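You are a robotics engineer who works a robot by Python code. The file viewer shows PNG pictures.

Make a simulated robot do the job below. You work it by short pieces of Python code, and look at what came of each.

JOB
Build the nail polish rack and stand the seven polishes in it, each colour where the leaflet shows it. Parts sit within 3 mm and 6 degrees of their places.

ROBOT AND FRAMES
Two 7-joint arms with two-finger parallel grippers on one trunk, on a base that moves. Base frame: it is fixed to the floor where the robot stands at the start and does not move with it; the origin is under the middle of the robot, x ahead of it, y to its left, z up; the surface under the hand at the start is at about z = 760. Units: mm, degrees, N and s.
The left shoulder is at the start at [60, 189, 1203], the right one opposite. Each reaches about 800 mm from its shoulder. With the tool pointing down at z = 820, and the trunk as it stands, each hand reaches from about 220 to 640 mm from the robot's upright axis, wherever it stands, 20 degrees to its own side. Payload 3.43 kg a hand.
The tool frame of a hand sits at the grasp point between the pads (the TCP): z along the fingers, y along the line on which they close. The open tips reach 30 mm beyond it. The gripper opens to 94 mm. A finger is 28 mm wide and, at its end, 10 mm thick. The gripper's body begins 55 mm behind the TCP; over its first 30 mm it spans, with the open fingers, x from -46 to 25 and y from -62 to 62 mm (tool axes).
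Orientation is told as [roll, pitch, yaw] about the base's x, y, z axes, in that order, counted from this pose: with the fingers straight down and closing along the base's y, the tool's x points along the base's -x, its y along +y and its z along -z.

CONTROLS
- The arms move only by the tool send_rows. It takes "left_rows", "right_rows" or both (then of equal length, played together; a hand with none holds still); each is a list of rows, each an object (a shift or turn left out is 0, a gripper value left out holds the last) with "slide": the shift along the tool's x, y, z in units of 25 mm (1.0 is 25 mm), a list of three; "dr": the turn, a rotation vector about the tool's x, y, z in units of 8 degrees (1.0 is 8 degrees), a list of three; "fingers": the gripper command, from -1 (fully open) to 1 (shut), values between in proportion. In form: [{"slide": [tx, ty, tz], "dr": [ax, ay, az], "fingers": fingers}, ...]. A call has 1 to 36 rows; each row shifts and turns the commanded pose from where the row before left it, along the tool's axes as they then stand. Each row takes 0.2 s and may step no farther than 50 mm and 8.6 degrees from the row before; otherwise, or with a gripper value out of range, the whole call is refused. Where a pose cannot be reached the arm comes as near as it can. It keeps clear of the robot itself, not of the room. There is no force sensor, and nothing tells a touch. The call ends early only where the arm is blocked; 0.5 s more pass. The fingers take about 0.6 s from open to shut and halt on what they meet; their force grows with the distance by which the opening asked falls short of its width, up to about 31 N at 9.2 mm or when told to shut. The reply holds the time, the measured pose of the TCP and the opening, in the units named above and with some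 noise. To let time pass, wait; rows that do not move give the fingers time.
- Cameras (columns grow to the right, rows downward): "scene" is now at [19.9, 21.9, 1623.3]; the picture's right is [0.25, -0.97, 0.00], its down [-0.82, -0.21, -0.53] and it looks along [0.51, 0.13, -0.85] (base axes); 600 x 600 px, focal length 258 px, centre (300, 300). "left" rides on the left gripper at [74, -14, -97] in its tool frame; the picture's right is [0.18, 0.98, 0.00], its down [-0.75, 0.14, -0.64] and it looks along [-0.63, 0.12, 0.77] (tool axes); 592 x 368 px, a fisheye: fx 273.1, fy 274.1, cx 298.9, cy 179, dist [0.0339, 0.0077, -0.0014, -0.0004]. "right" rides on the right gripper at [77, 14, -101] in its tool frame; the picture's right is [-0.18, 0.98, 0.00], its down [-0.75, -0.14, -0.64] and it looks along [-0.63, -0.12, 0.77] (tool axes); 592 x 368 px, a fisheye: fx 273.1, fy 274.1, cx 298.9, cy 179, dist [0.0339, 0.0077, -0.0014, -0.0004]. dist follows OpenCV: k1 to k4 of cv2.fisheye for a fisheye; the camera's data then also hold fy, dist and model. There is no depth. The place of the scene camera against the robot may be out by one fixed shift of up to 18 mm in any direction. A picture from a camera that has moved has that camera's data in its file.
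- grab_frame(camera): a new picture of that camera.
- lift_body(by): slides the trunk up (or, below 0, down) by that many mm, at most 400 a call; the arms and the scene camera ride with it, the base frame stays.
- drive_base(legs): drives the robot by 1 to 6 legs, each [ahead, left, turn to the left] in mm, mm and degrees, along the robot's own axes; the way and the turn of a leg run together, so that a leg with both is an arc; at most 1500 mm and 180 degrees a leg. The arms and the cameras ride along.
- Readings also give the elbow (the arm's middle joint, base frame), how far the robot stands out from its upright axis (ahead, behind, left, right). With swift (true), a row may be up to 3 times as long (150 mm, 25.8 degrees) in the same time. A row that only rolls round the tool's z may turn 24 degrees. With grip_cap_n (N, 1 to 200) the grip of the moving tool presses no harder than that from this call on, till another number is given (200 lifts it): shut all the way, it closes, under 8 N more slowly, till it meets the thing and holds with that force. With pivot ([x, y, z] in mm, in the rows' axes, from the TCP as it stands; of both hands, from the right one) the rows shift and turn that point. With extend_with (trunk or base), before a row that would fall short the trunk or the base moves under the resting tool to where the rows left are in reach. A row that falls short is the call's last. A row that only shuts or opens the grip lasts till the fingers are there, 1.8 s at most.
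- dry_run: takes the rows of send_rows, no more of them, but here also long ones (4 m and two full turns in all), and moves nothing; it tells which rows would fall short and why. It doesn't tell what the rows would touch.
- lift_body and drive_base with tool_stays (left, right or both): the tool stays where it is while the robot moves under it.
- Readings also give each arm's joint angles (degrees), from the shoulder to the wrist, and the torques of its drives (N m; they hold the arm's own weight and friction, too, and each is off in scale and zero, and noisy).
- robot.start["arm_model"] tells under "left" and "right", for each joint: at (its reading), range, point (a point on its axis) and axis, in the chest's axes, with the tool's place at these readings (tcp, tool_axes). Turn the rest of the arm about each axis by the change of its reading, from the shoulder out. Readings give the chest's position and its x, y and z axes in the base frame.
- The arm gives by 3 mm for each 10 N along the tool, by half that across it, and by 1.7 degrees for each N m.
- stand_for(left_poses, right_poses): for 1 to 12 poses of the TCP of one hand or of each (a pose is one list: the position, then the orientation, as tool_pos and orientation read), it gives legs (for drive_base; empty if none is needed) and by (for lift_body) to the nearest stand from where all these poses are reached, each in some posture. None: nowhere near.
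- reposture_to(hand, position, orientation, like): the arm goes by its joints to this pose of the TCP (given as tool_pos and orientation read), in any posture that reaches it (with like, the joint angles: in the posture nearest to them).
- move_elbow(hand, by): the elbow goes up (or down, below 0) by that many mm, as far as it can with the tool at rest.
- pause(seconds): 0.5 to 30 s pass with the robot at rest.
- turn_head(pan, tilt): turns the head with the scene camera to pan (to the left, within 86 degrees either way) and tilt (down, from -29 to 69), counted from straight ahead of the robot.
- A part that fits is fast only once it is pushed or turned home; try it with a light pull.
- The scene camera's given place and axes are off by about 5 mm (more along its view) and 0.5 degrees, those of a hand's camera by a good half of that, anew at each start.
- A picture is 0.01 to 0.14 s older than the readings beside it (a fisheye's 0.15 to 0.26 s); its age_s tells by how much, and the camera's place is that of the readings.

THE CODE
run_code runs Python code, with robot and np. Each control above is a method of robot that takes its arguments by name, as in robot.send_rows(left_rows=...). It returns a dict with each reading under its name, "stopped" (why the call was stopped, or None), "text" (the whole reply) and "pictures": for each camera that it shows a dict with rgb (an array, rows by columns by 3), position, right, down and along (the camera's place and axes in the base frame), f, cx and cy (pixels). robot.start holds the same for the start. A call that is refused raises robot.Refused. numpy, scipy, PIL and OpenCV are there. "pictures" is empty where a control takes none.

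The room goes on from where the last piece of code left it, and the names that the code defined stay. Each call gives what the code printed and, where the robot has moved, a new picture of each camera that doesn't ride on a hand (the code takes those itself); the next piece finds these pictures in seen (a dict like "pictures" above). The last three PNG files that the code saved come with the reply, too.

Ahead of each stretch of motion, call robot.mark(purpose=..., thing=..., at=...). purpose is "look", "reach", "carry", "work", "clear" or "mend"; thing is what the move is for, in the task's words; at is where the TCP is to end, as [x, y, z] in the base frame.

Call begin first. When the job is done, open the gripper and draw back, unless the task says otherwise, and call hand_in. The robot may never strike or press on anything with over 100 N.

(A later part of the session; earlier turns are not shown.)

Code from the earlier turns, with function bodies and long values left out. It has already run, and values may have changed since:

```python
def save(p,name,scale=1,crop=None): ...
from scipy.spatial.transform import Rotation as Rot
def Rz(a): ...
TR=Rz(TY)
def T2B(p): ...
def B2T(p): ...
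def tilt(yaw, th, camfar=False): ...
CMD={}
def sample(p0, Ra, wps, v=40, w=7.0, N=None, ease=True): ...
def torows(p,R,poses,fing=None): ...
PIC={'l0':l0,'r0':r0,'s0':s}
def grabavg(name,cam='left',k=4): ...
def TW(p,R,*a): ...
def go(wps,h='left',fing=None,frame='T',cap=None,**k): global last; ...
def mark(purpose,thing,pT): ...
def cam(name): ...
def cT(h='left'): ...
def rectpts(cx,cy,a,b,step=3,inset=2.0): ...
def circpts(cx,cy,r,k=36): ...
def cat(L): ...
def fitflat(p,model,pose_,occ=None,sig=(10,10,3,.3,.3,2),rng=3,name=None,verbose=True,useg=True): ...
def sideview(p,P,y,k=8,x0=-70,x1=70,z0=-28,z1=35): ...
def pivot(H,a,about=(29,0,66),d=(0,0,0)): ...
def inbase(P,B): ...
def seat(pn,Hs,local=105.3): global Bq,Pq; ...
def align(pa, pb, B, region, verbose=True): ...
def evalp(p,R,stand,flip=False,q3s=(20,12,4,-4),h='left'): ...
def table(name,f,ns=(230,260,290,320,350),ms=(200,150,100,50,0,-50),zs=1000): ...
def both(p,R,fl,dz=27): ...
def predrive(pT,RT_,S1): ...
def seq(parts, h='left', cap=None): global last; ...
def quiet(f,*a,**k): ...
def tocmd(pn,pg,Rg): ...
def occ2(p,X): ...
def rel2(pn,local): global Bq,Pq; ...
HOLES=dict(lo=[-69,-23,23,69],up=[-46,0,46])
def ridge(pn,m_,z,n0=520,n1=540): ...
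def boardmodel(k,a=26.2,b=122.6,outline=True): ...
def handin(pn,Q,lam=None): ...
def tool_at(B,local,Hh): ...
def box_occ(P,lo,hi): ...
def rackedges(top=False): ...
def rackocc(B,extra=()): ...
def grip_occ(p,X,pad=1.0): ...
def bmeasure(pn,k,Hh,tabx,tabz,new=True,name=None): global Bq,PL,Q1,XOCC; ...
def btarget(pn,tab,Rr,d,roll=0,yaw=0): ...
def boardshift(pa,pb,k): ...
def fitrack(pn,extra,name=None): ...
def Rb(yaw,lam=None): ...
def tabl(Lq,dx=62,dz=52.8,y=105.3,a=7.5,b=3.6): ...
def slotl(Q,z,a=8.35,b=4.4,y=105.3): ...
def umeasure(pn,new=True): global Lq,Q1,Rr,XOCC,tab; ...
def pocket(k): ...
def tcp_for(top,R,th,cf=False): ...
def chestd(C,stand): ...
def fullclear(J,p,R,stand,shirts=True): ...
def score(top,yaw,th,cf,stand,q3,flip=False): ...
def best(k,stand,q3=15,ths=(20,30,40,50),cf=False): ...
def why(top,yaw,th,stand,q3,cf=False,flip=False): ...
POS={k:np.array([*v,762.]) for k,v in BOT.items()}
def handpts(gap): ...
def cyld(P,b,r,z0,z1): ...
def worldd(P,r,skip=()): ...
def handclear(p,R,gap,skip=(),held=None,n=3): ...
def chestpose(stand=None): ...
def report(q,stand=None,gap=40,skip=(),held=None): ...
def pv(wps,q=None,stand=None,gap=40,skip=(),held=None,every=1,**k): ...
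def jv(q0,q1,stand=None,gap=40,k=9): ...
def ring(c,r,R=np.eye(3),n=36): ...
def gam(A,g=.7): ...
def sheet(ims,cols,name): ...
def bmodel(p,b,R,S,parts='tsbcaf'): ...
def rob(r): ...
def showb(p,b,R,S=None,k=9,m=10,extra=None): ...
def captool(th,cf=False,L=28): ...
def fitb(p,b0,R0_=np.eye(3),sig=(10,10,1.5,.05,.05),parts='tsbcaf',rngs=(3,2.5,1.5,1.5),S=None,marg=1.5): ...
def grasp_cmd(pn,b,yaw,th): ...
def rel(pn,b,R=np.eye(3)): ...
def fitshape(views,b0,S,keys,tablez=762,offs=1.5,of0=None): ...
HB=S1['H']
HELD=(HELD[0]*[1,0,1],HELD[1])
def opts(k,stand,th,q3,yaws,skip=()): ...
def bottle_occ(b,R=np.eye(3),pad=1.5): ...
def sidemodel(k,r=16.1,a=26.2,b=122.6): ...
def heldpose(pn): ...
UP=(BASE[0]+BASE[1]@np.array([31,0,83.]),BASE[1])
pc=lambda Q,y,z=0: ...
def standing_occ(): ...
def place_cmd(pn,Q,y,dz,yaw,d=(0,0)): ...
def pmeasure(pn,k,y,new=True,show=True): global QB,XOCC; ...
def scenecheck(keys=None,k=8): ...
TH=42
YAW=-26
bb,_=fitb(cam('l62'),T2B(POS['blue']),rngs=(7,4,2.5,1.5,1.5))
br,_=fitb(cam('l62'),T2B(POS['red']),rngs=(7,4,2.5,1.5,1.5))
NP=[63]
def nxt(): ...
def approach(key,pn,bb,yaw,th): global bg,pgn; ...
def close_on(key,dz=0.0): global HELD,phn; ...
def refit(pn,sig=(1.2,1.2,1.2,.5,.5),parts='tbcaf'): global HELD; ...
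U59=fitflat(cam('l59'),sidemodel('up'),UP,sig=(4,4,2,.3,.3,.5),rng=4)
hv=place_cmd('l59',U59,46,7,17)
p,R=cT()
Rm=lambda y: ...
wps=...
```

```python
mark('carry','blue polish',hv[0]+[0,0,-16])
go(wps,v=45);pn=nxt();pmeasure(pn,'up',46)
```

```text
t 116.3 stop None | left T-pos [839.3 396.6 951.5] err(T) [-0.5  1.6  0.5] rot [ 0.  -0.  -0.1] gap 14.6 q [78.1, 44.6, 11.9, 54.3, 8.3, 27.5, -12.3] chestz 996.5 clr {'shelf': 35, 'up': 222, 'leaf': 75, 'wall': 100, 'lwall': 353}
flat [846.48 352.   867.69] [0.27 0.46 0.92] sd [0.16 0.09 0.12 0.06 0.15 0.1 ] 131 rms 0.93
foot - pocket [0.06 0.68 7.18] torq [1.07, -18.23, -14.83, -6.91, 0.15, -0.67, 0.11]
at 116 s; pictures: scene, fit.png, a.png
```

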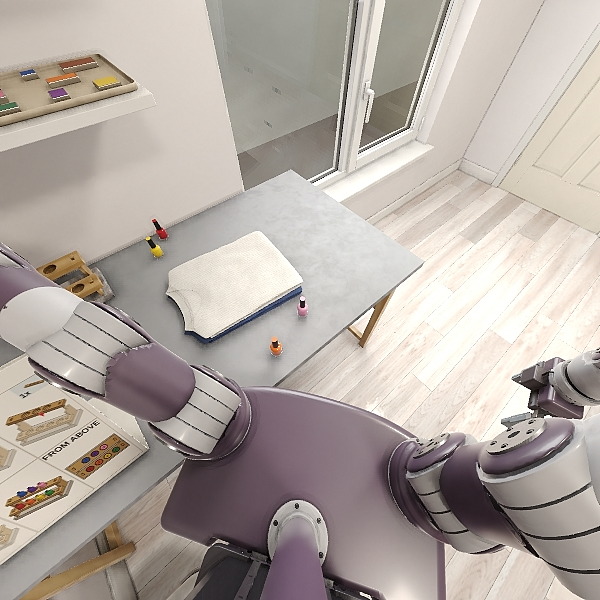

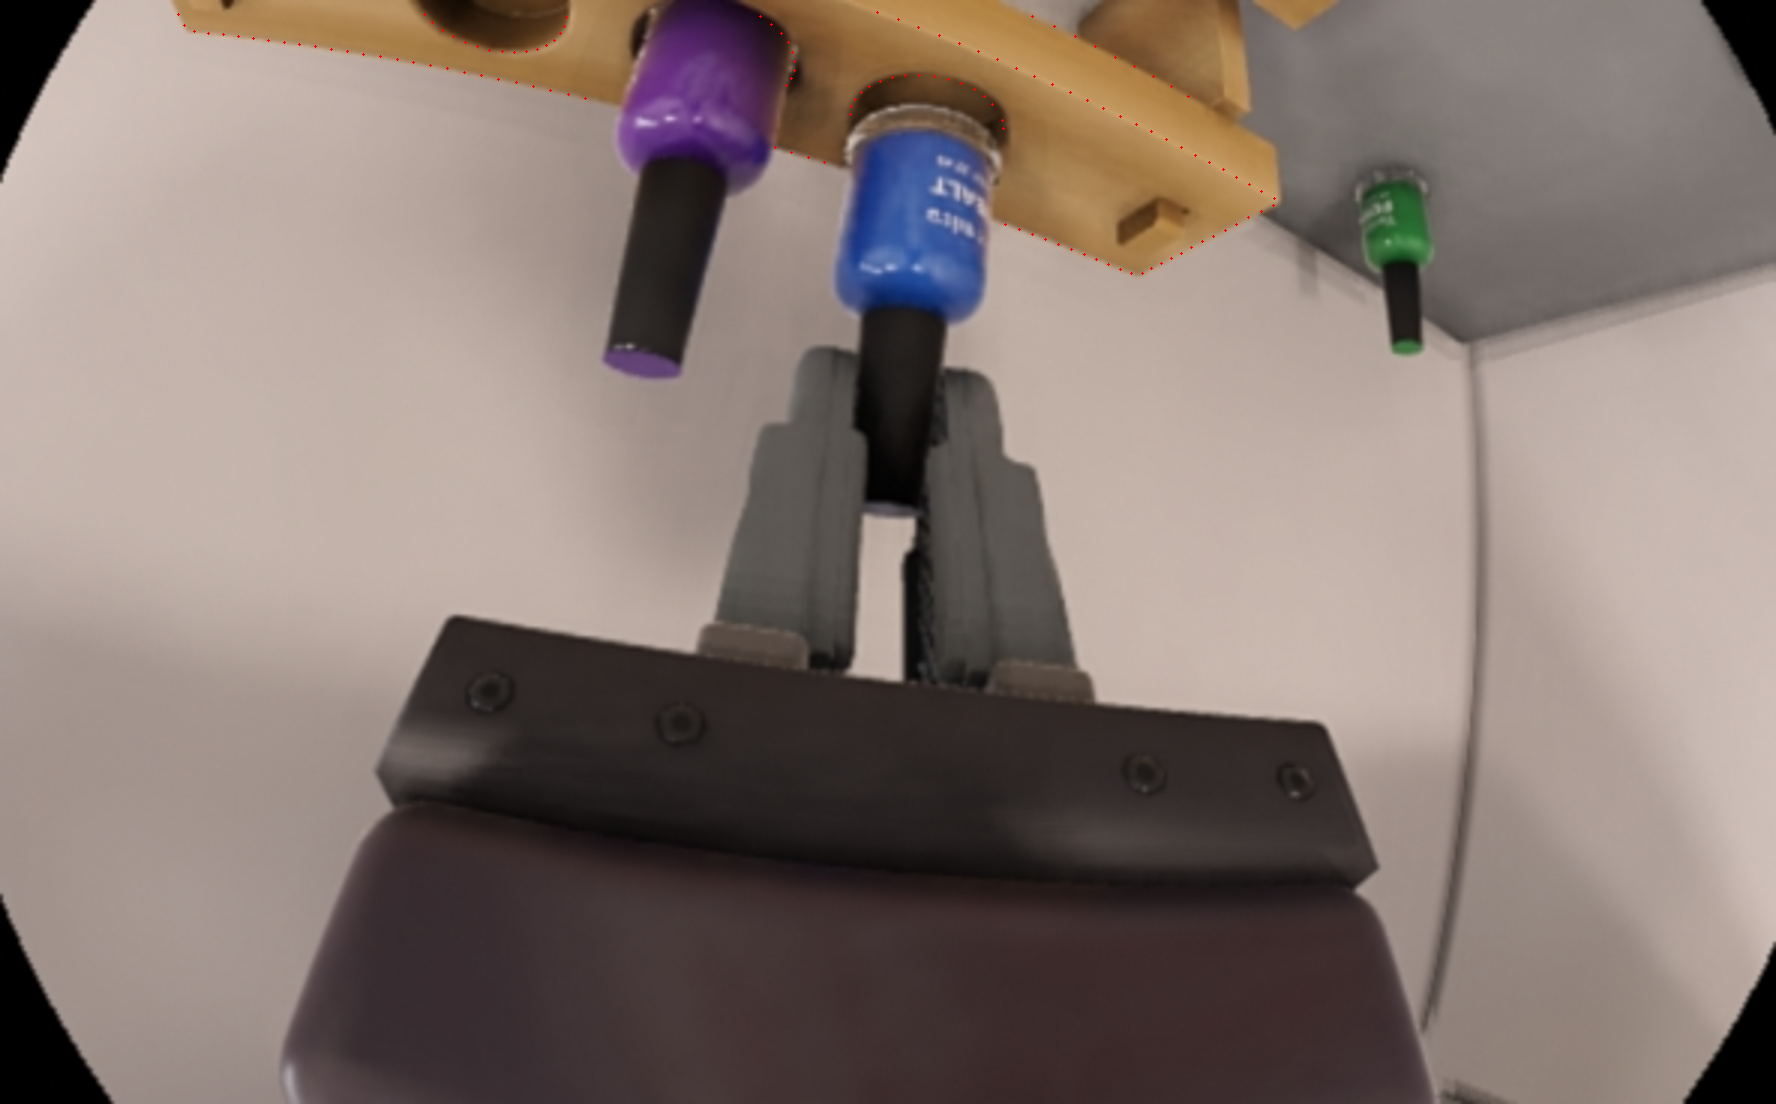

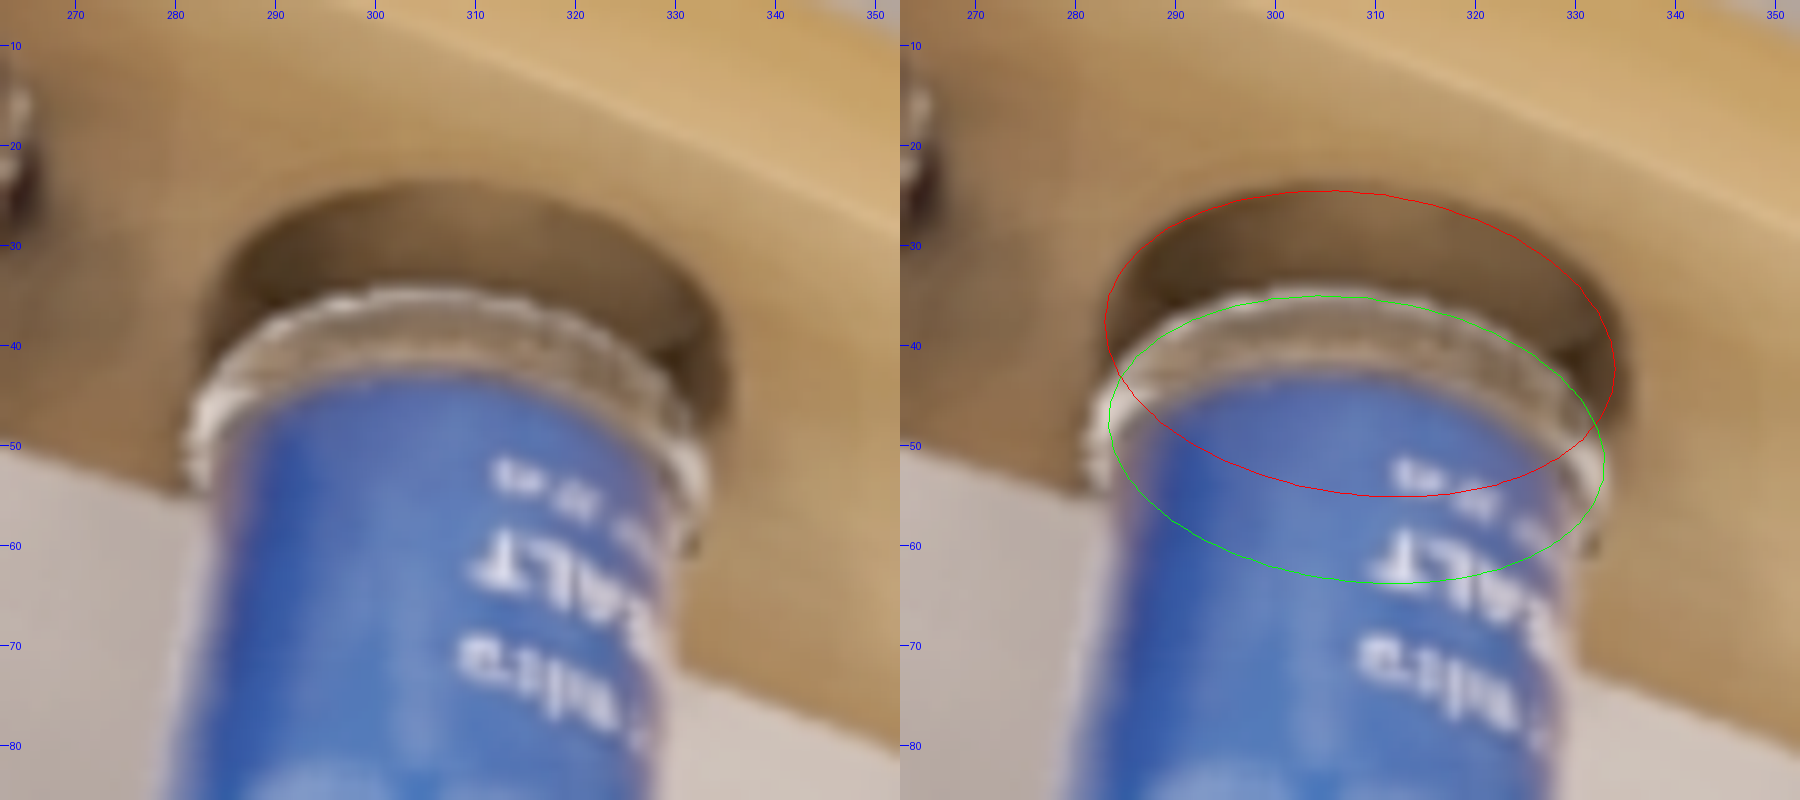

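```python
def sidemodel(k,r=16.5,a=26.2,b=122.6):
    L=[circpts(0,y,r) for y in HOLES[k]]+[rectpts(0,0,a,b,4)]
    y=np.arange(-95,96,5.);L.append((np.c_[-a+0*y,y,-15.3+0*y],np.tile([0,1.,0],(len(y),1))));return cat(L)
pmeasure(pn,'up',46,new=False,show=False)
p,R=cT()
go([(p+[0,0.1,-4],R,4),(p+[0,0.1,-10.5],R,2.2)],ease=False)
pn=nxt();pmeasure(pn,'up',46)
```

```text
flat [846.15 351.99 867.92] [0.2  0.47 0.81] sd [0.19 0.09 0.14 0.07 0.14 0.11] 132 rms 0.95
foot - pocket [0.3  0.68 7.  ] torq [1.07, -18.23, -14.83, -6.91, 0.15, -0.67, 0.11]
t 117.6 stop None | left T-pos [838.5 395.  942. ] err(T) [-1.4  0.   1.5] rot [-0.2  0.  -0.3] gap 14.6 q [78.1, 45.1, 12.5, 54.5, 8.7, 26.2, -12.7] chestz 996.5 clr {'shelf': 41, 'up': 227, 'leaf': 72, 'wall': 99, 'lwall': 353}
flat [845.74 350.94 866.83] [0.28 0.47 0.86] sd [0.14 0.09 0.1  0.05 0.12 0.09] 146 rms 0.94
foot - pocket [ 0.29  0.57 -3.15] torq [1.39, -19.1, -14.38, -6.62, 0.22, -0.87, 0.1]
at 118 s; pictures: scene, fit.png, a.png
```

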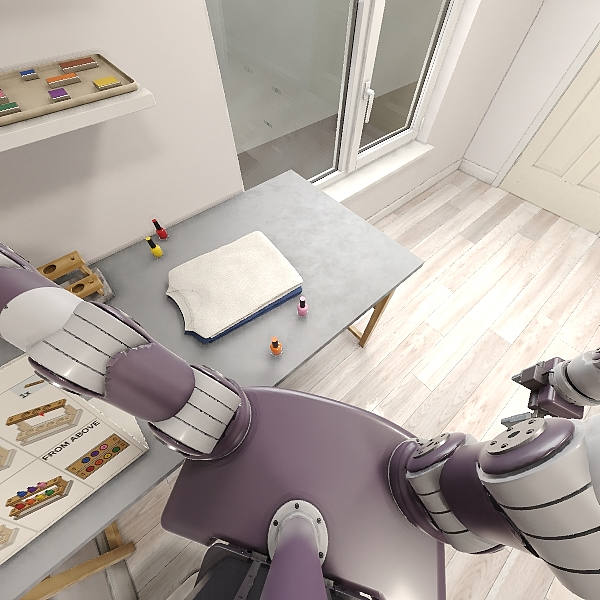

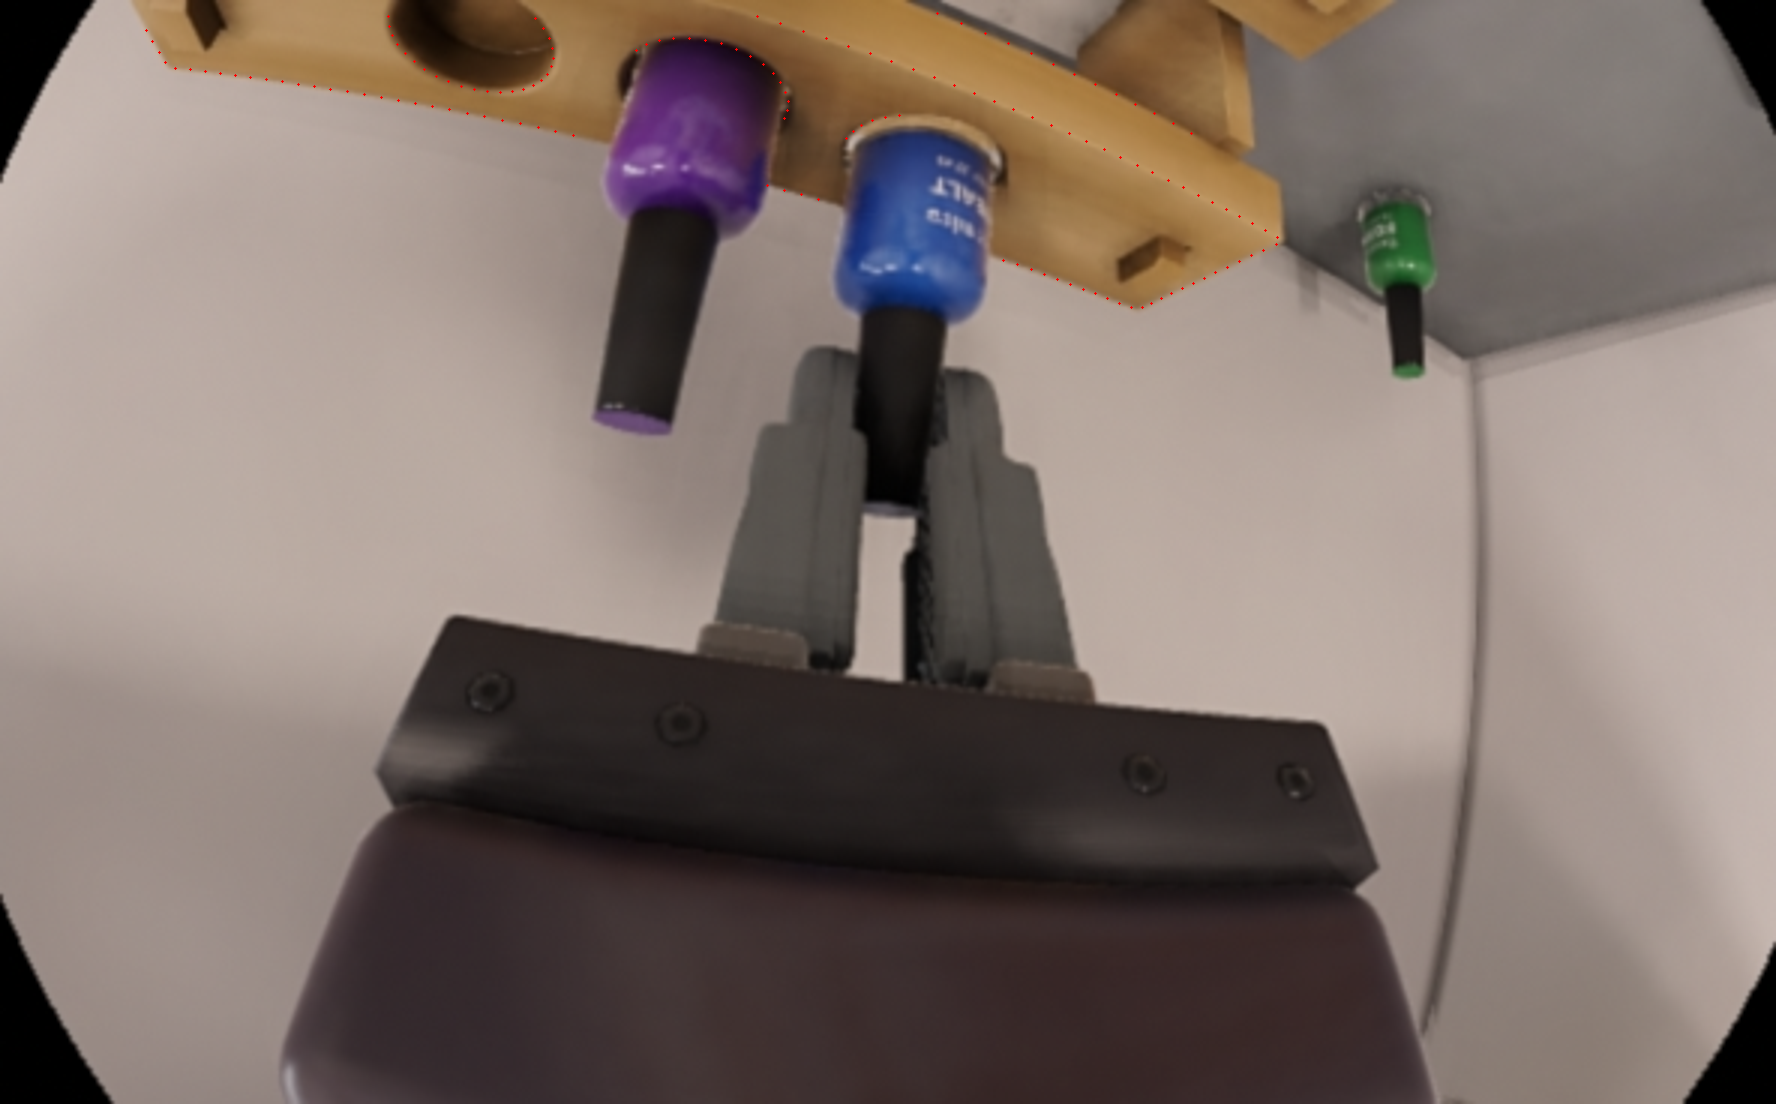

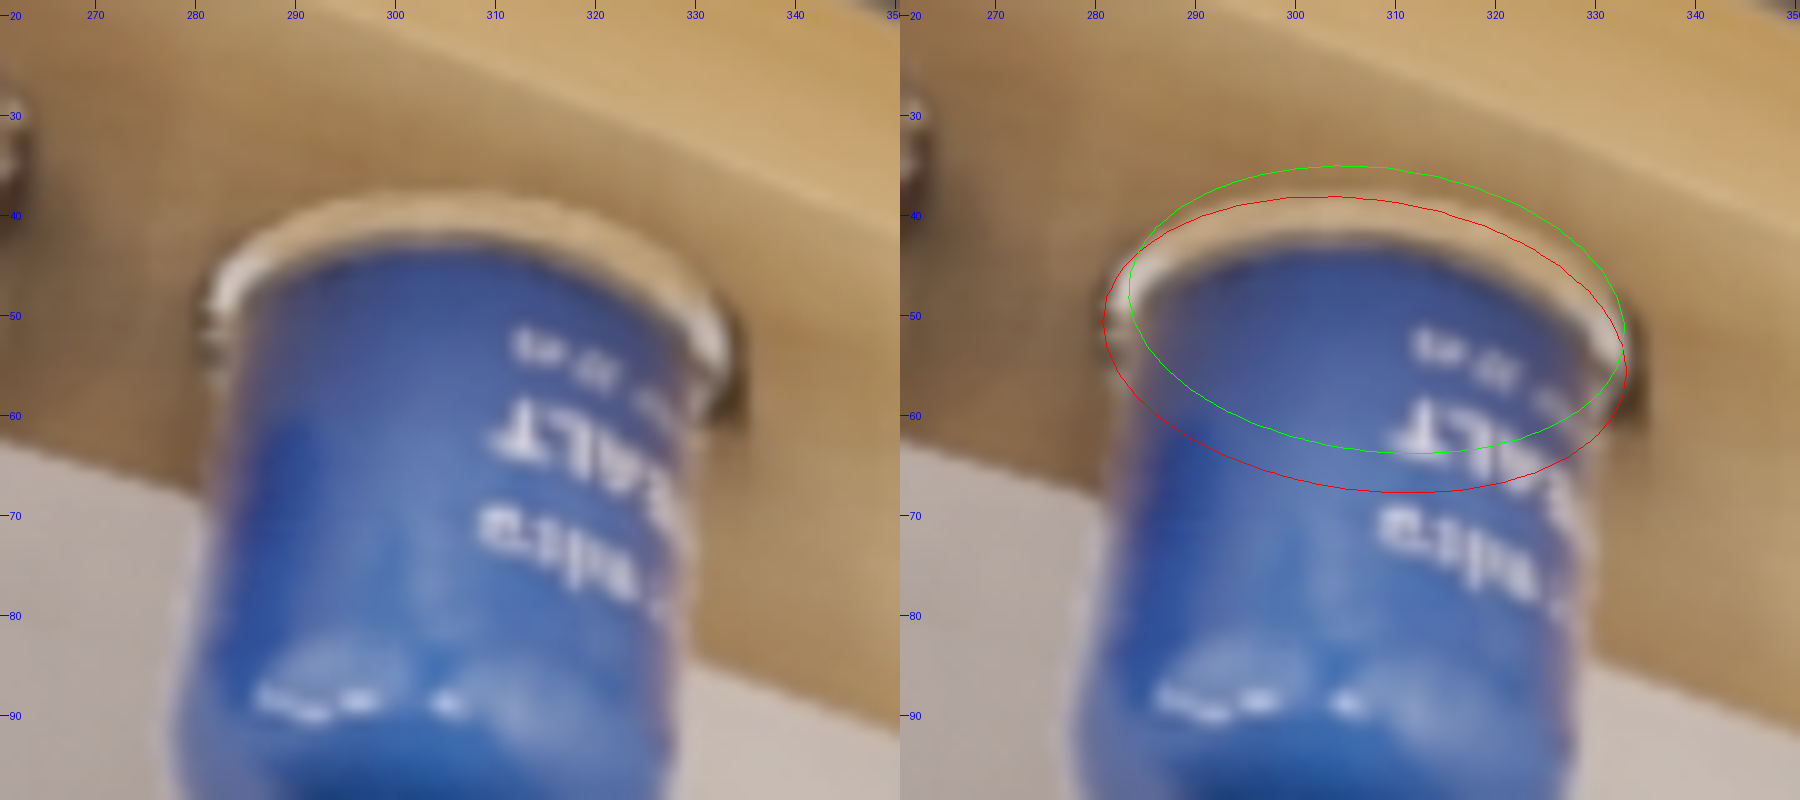

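```python
p,R=cT();go([(p+[0,0,-7],R,2.4)],ease=False)
pn=nxt();pmeasure(pn,'up',46,show=False);POS['blue']=pocket('blue')-[0,0,9.3]
p,R=cT();TH=41;YAW=-15
Rg=tilt(YAW,TH);pg=tcp_for(POS['pink']+[0,0,HB],Rg,TH);pp=pg-Rg[:,2]*60+[0,0,10];print(pp)
back=p-R[:,2]*45+[-18,-5,-10]
wps=[(back,R,22),(np.array([660,200,945.]),tilt(22,38)),(np.array([500,-40,925.]),tilt(8,38)),(pp,Rg)]
qa=pv(wps,gap=34,v=45);qb=pv([(pg,Rg)],q=qa,gap=34,skip=('pink',))
```

```text
t 118.4 stop None | left T-pos [838.7 396.4 934.6] err(T) [-1.2  1.4  1.1] rot [-0.1 -0.1 -0.2] gap 14.6 q [78.1, 45.3, 13.0, 54.7, 8.9, 25.3, -12.9] chestz 996.5 clr {'shelf': 46, 'up': 230, 'leaf': 70, 'wall': 99, 'lwall': 353}
flat [846.62 349.33 869.6 ] [-1.17  0.    2.05] sd [0.35 0.17 0.26 0.13 0.18 0.21] 76 rms 1.19
foot - pocket [  0.26   2.02 -10.1 ] torq [0.69, -17.87, -14.53, -6.79, 0.15, -0.65, 0.15]
[ 292.04758136 -159.15118815  896.04580602]
0 [831. 392. 938.] q[ 78  43  14  57   8  24 -12] shelf 45 leaf 77 chest 279 {'blue': 8, 'purple': 9, 'rack': 39} 
1 [812. 387. 947.] q[ 78  38  16  62  10  22 -14] shelf 43 leaf 96 chest 279 {'purple': 12, 'blue': 12, 'rack': 48} 
2 [794. 381. 956.] q[ 78  32  18  67  11  20 -15] shelf 43 leaf 115 chest 279 {'purple': 20, 'blue': 27, 'rack': 58} 
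3 [769. 348. 955.] q[76 25 21 77  5 16 -7] shelf 53 leaf 126 chest 275 {'purple': 41, 'blue': 55, 'rack': 66} 
4 [743. 313. 952.] q[72 18 24 85 -7 13  8] shelf 65 leaf 126 chest 270 {'purple': 79, 'rack': 80, 'blue': 93} 
5 [718. 278. 950.] q[ 68   9  31  89 -23  12  28] shelf 81 leaf 127 chest 262 {'rack': 96, 'purple': 111, 'blue': 132} 
6 [692. 244. 948.] q[ 63   0  40  90 -36  14  45] shelf 96 leaf 133 chest 251 {'rack': 108, 'tray': 133, 'leaf': 140} 
7 [666. 209. 946.] q[ 57  -9  48  91 -43  18  57] shelf 113 leaf 146 chest 228 {'shirt': 120, 'rack': 124, 'tray': 132} 
8 [642. 173. 943.] q[ 51 -16  54  94 -48  20  65] shelf 135 leaf 150 chest 198 {'shirt': 104, 'tray': 140, 'rack': 146} 
9 [618. 137. 940.] q[ 45 -16  48 103 -59  20  80] shelf 158 leaf 158 chest 172 {'shirt': 98, 'table': 148, 'tray': 155} 
10 [594. 101. 937.] q[ 37 -18  46 109 -64  23  90] shelf 180 leaf 175 chest 151 {'shirt': 95, 'table': 145, 'leaf': 177} 
11 [570.  65. 934.] q[ 29 -17  43 113 -68  26  99] shelf 199 leaf 180 chest 139 {'shirt': 92, 'table': 142, 'orange': 176} 
12 [546.  29. 931.] q[ 20 -18  43 115 -67  29 105] shelf 216 leaf 180 chest 136 {'shirt': 89, 'table': 139, 'orange': 149} 
13 [522.  -7. 928.] q[ 11 -17  44 114 -66  33 109] shelf 235 leaf 180 chest 144 {'shirt': 86, 'orange': 127, 'table': 136} 
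14 [497. -42. 925.] q[  2 -16  44 113 -64  37 113] shelf 256 leaf 180 chest 151 {'shirt': 82, 'orange': 113, 'pink': 126} 
15 [460. -63. 919.] q[ -7 -18  45 115 -64  39 119] shelf 289 leaf 180 chest 137 {'shirt': 77, 'orange': 95, 'pink': 111} 
16 [423. -84. 914.] q[-17 -18  46 116 -64  42 123] shelf 324 leaf 180 chest 128 {'shirt': 72, 'orange': 89, 'pink': 106} 
17 [ 385. -106.  909.] q[-26 -17  47 115 -63  44 127] shelf 356 leaf 180 chest 117 {'shirt': 67, 'pink': 71, 'orange': 95} 
18 [ 348. -127.  904.] q[-35 -15  48 113 -61  47 130] shelf 387 leaf 180 chest 105 {'pink': 40, 'shirt': 68, 'orange': 89} 
19 [ 311. -148.  899.] q[-43 -12  48 110 -60  49 132] shelf 384 leaf 180 chest 94 {'pink': 35, 'shirt': 84, 'orange': 89} 
20 [ 292. -159.  896.] q[-46 -10  48 108 -59  50 133] shelf 384 leaf 180 chest 89 {'pink': 46, 'orange': 95, 'shirt': 95} 
0 [ 302. -162.  882.] q[-44  -8  50 107 -62  47 135] shelf 385 leaf 180 chest 96 {'shirt': 78, 'table': 90, 'orange': 91} 
1 [ 321. -167.  855.] q[-40  -5  54 104 -69  44 139] shelf 387 leaf 180 chest 95 {'shirt': 46, 'table': 63, 'orange': 68} 
2 [ 330. -169.  841.] q[-38  -4  56 102 -72  43 141] shelf 388 leaf 180 chest 97 {'shirt': 31, 'table': 49, 'orange': 60}
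at 118 s; pictures: scene, fit.png
```

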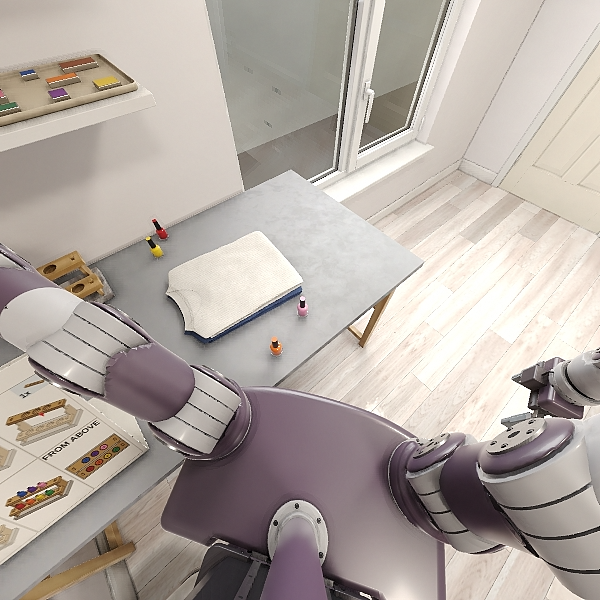

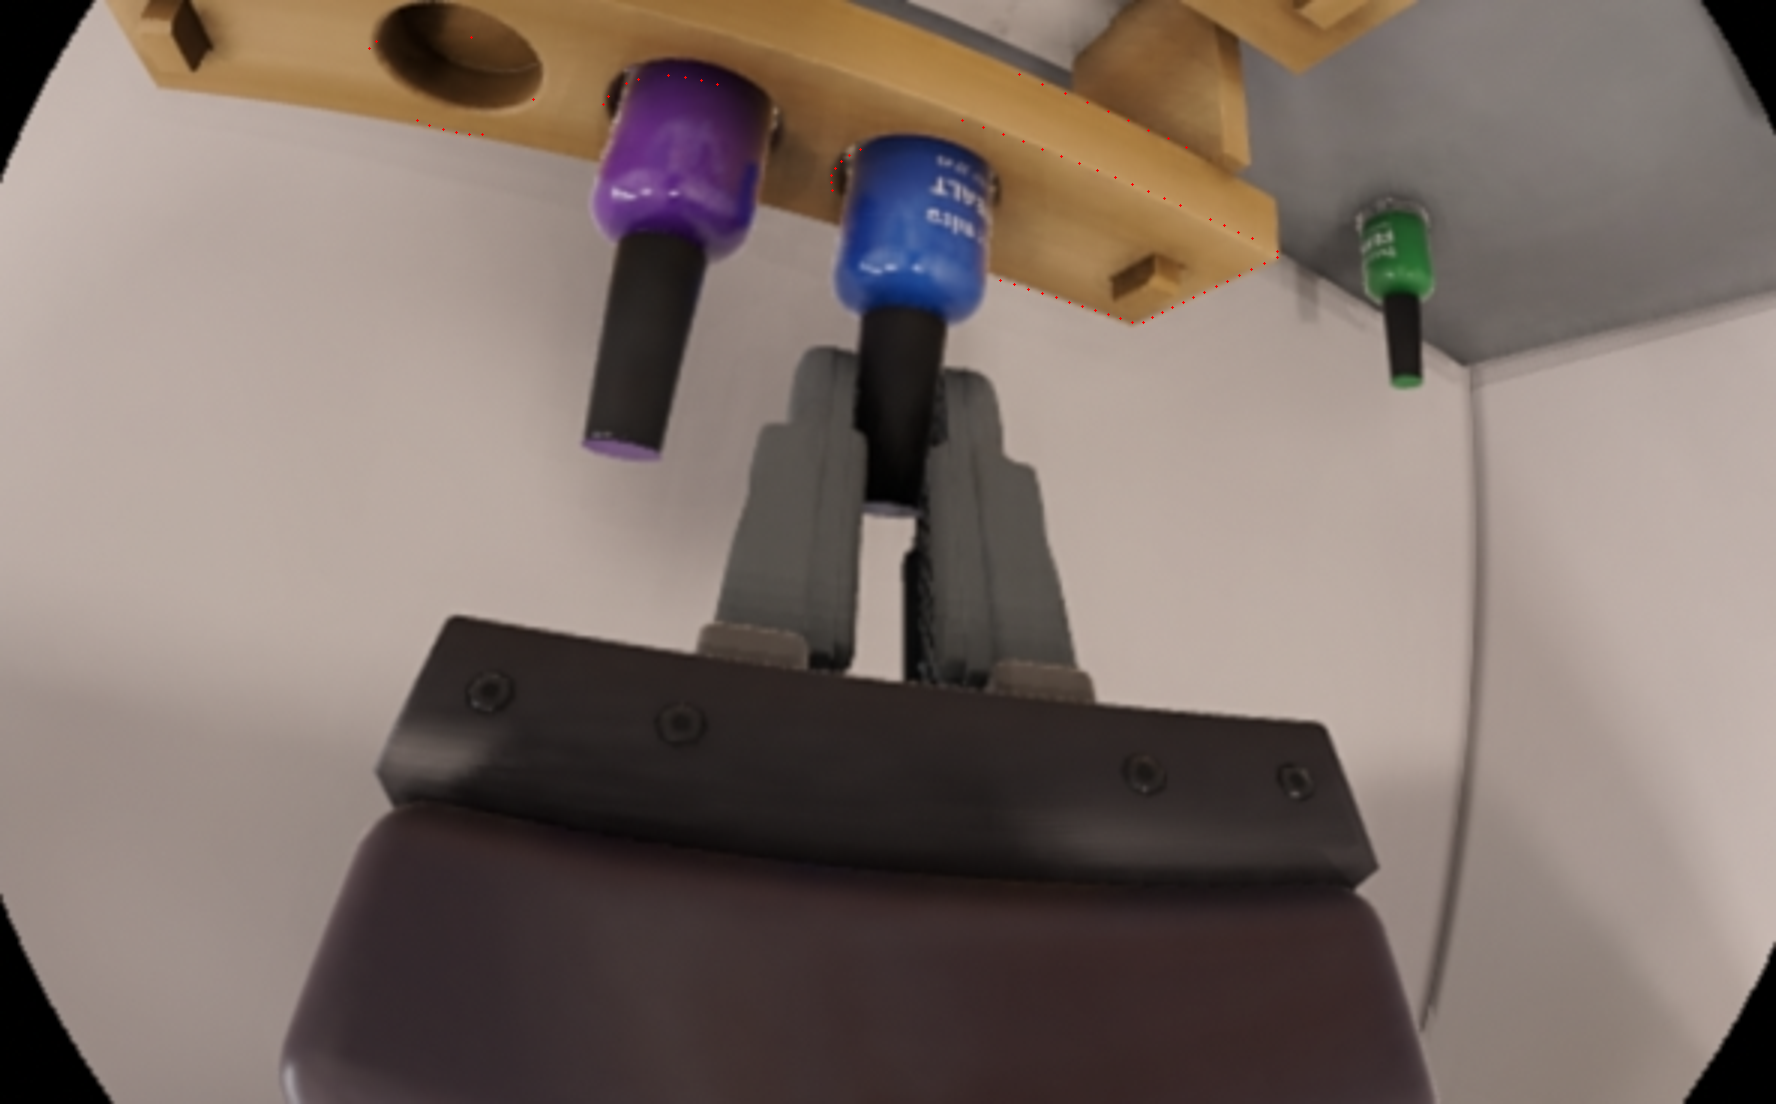

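```python
UP=(T2B([846.3,351.5,867.8]),TR@Rot.from_rotvec(np.radians([.25,.15,.85])).as_matrix())
POS.pop('blue');pmeasure(pn,'up',46,new=False);POS['blue']=pocket('blue')-[0,0,9.3]
TH=41;YAW=-108
Rg=tilt(YAW,TH);pg=tcp_for(POS['pink']+[0,0,HB],Rg,TH);pp=pg-Rg[:,2]*60+[0,0,14];print(pp)
wps=[(back,R,22),(np.array([740,220,950.]),tilt(-12,38)),(np.array([600,-10,930.]),tilt(-58,38)),(np.array([450,-105,910.]),tilt(-90,40)),(pp,Rg)]
qa=pv(wps,gap=34,v=45);qb=pv([(pg,Rg)],q=qa,gap=34,skip=('pink',))
```

```text
flat [846.36 349.76 866.02] [0.33 0.36 0.79] sd [0.13 0.08 0.09 0.05 0.11 0.09] 158 rms 0.93
foot - pocket [-0.49  1.32 -7.76] torq [0.69, -17.87, -14.53, -6.79, 0.15, -0.65, 0.15]
[ 355.34083868 -124.78575334  900.04580602]
0 [831. 392. 938.] q[ 78  43  14  57   8  24 -12] shelf 45 leaf 77 chest 279 {'blue': 8, 'purple': 9, 'rack': 39} 
1 [812. 387. 947.] q[ 78  38  16  62  10  22 -14] shelf 43 leaf 96 chest 279 {'purple': 12, 'blue': 12, 'rack': 48} 
2 [794. 381. 957.] q[ 78  32  18  68  11  20 -15] shelf 43 leaf 115 chest 279 {'purple': 20, 'blue': 27, 'rack': 59} 
3 [781. 345. 955.] q[ 77  27  22  72  20  20 -28] shelf 48 leaf 125 chest 275 {'purple': 34, 'blue': 42, 'rack': 62} 
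4 [769. 308. 954.] q[ 75  21  26  75  29  21 -40] shelf 54 leaf 126 chest 271 {'purple': 49, 'rack': 68, 'blue': 75} 
5 [757. 270. 952.] q[ 72  17  30  78  35  22 -49] shelf 59 leaf 128 chest 266 {'rack': 75, 'purple': 78, 'blue': 112} 
6 [744. 233. 951.] q[ 70  13  33  79  39  24 -56] shelf 63 leaf 131 chest 262 {'rack': 80, 'purple': 113, 'shirt': 139} 
7 [726. 198. 948.] q[ 68   8  37  82  43  25 -64] shelf 73 leaf 132 chest 257 {'rack': 91, 'shirt': 116, 'tray': 144} 
8 [706. 164. 945.] q[ 65   3  41  84  48  27 -72] shelf 85 leaf 132 chest 251 {'shirt': 103, 'rack': 108, 'tray': 151} 
9 [685. 130. 942.] q[ 62  -1  44  87  51  28 -79] shelf 96 leaf 135 chest 246 {'shirt': 100, 'rack': 132, 'table': 150} 
10 [664.  96. 939.] q[ 59  -5  47  89  54  30 -84] shelf 107 leaf 142 chest 233 {'shirt': 97, 'table': 147, 'yellow': 156} 
11 [644.  62. 936.] q[ 55  -8  49  91  55  31 -88] shelf 116 leaf 152 chest 217 {'shirt': 94, 'table': 144, 'yellow': 165} 
12 [623.  28. 933.] q[ 51 -10  50  92  56  32 -91] shelf 126 leaf 166 chest 203 {'shirt': 91, 'table': 141, 'leaf': 184} 
13 [602.  -6. 930.] q[ 46 -11  52  93  57  33 -94] shelf 134 leaf 180 chest 193 {'shirt': 88, 'table': 138, 'leaf': 201} 
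14 [572. -28. 926.] q[ 43 -15  54  95  59  35 -99] shelf 151 leaf 180 chest 175 {'shirt': 84, 'table': 134, 'leaf': 207} 
15 [540. -48. 922.] q[  40  -17   55   99   61   36 -104] shelf 168 leaf 180 chest 158 {'shirt': 80, 'table': 130, 'orange': 203} 
16 [509. -68. 918.] q[  36  -18   54  103   64   37 -110] shelf 186 leaf 180 chest 144 {'shirt': 76, 'table': 126, 'pink': 171} 
17 [477. -88. 914.] q[  32  -18   52  106   66   38 -115] shelf 203 leaf 180 chest 133 {'shirt': 72, 'table': 122, 'pink': 134} 
18 [ 444. -106.  909.] q[  27  -18   51  109   68   38 -119] shelf 220 leaf 180 chest 125 {'shirt': 67, 'pink': 98, 'table': 117} 
19 [ 409. -114.  906.] q[  23  -18   49  114   70   39 -125] shelf 239 leaf 180 chest 111 {'shirt': 64, 'pink': 70, 'orange': 113} 
20 [ 373. -121.  902.] q[  19  -17   48  118   72   40 -129] shelf 257 leaf 180 chest 102 {'pink': 52, 'shirt': 60, 'orange': 95} 
21 [ 355. -125.  900.] q[  16  -18   48  119   73   40 -131] shelf 267 leaf 180 chest 99 {'pink': 49, 'shirt': 60, 'orange': 88} 
0 [ 352. -134.  885.] q[  14  -17   52  116   77   38 -134] shelf 273 leaf 180 chest 105 {'shirt': 47, 'orange': 80, 'table': 93} 
1 [ 346. -153.  856.] q[  10  -14   58  111   86   36 -140] shelf 281 leaf 180 chest 116 {'shirt': 27, 'orange': 58, 'table': 64} 
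2 [ 343. -162.  841.] q[   7  -13   62  107   90   35 -143] shelf 284 leaf 180 chest 117 {'shirt': 24, 'orange': 47, 'table': 49}
at 118 s; pictures: fit.png, a.png
```

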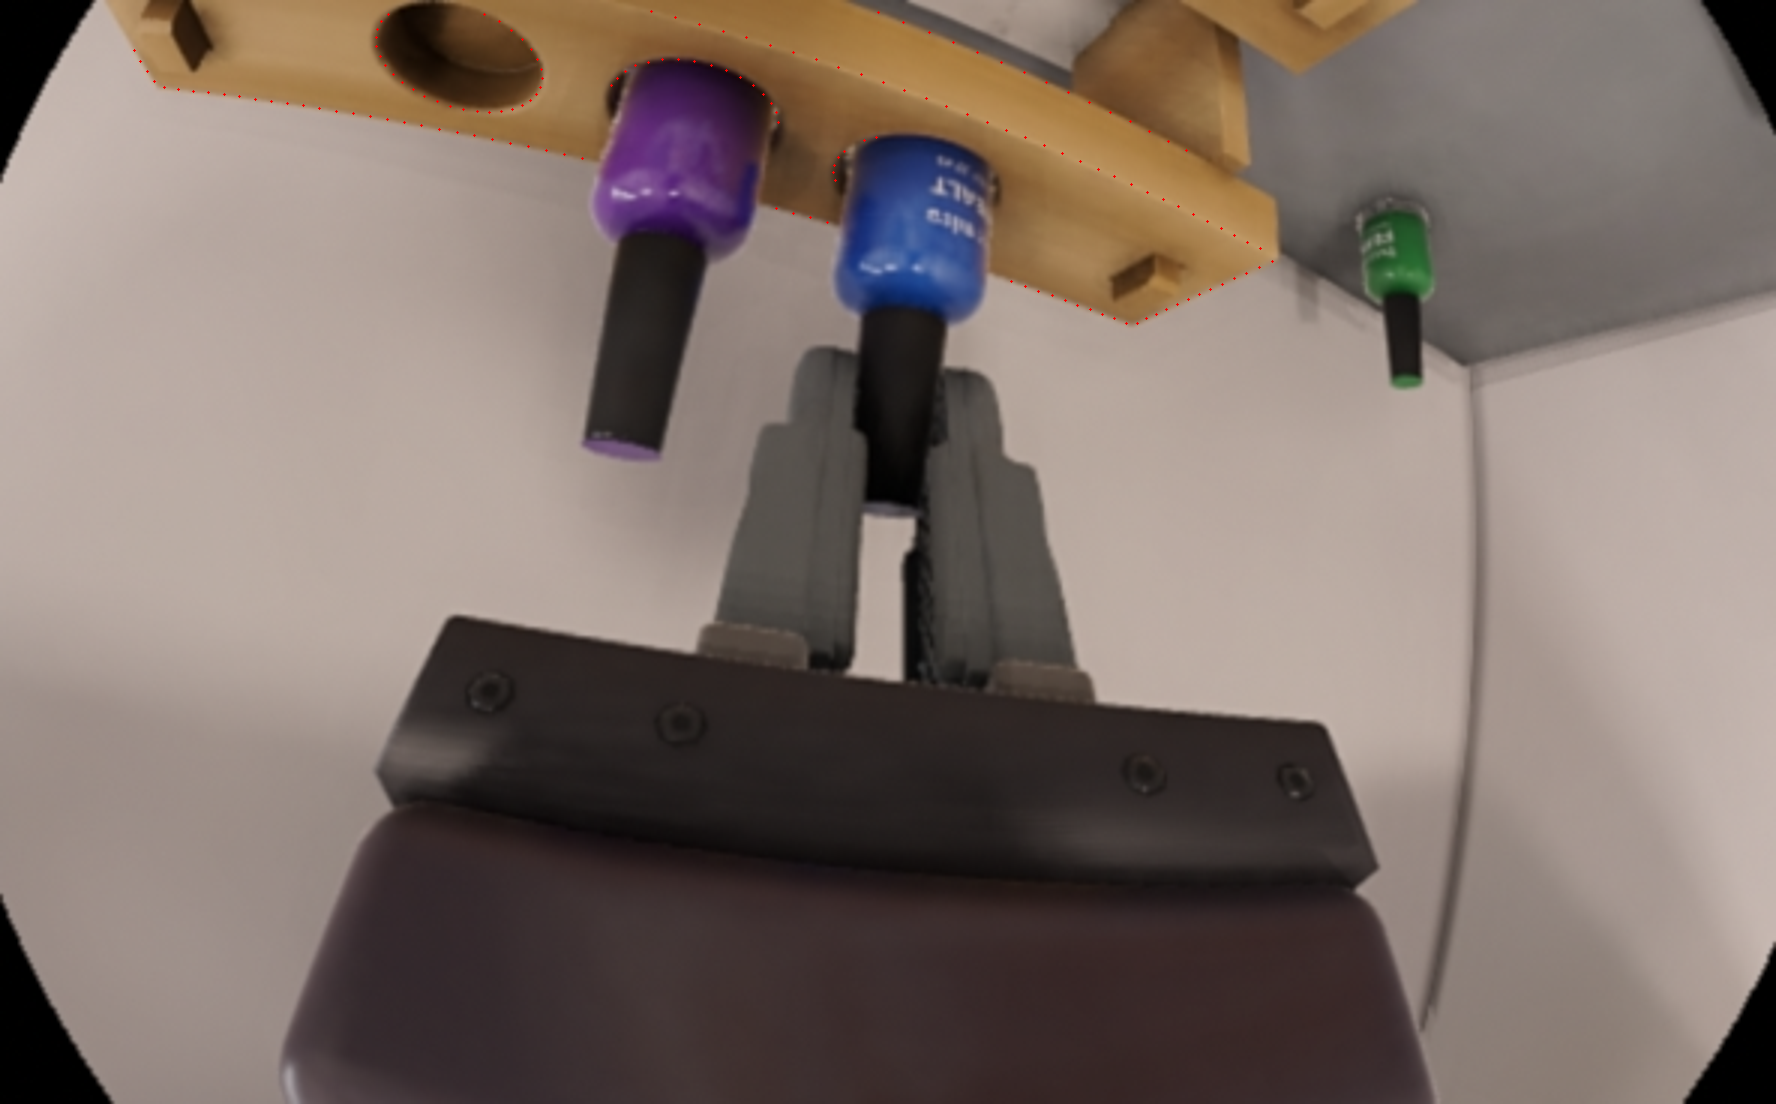

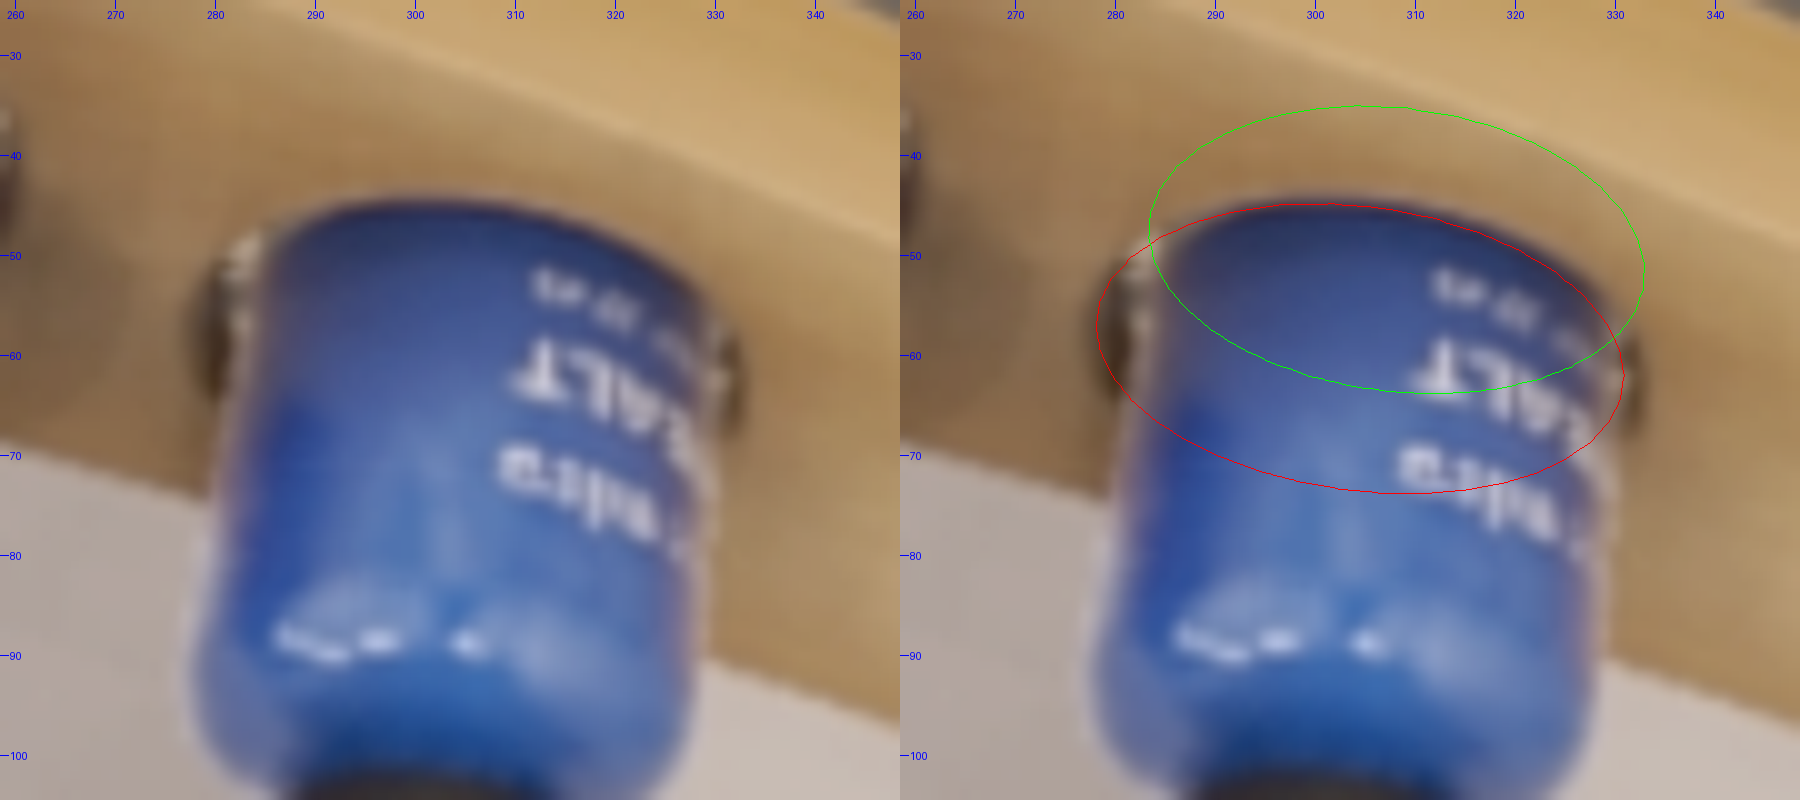

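```python
def dry(wps,**k):
    ps=sample(*CMD['left'],[TW(*w) for w in wps],**k);r=robot.dry_run(left_rows=torows(*CMD['left'],ps));print(len(ps),r['text'][:900])
wps=[(back,R,22),(np.array([750,220,950.]),tilt(-12,38)),(np.array([630,-15,930.]),tilt(-55,38)),(np.array([470,-115,910.]),tilt(-88,40)),(pp,Rg)]
dry(wps+[(pg,Rg)],v=45)
```

```text
23 every row is in reach
at 118 s; pictures: scene
```

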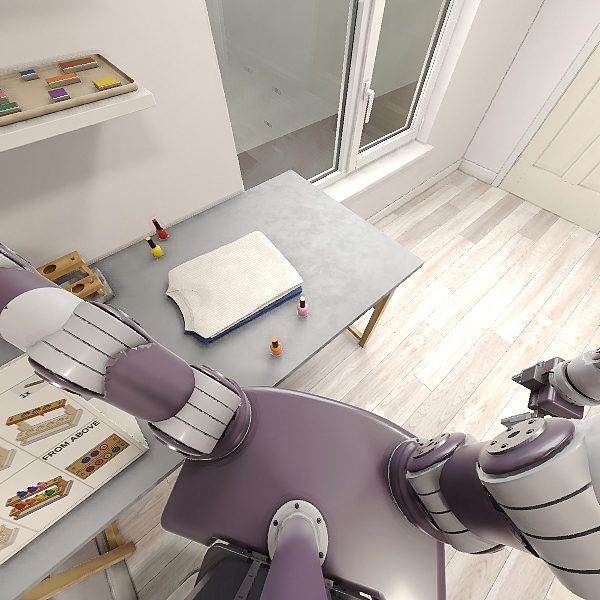

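```python
mark('clear','blue polish',back)
seq([(None,30,{})]);pr=nxt();grabavg(pr);save(PIC[pr],'b.png',2)
mark('reach','pink polish',pg)
seq([(wps[:1],None,dict(v=22,ease=False)),(wps[1:],35,dict(v=45,ease=False))]) if False else go(wps,v=45)
pn=nxt();grabavg(pn);bb,_=fitb(cam(pn),T2B(POS['pink']),rngs=(7,4,2.5,1.5,1.5));save(PIC[pn],'a.png',2);showb(cam(pn),bb,np.eye(3)).save('c.png')
```

```text
t 118.9 stop None | left T-pos [838.3 396.6 934.1] err(T) [-1.5  1.5  0.6] rot [-0.   0.1 -0.1] gap 30.3 q [78.1, 45.2, 13.0, 54.8, 8.9, 25.3, -13.0] chestz 996.5 clr {'shelf': 45, 'up': 230, 'leaf': 70, 'wall': 100, 'lwall': 353}
t 124.4 stop None | left T-pos [ 353.8 -121.4  901.9] err(T) [-1.5  3.4  1.9] rot [-0.1  0.1 -0.2] gap 30.3 q [16.3, -18.4, 48.2, 119.5, 73.2, 40.0, -131.8] chestz 998.1 clr {'shelf': 269, 'up': 321, 'leaf': 181, 'wall': 501, 'lwall': 558}
bottle [ 344.3 -170.3  759.6] tilt(T) [-0.01  0.01] sd [0.09 0.52 0.34 0.05 0.05] n 96 rms 0.92
at 124 s; pictures: scene, b.png, a.png, c.png
```

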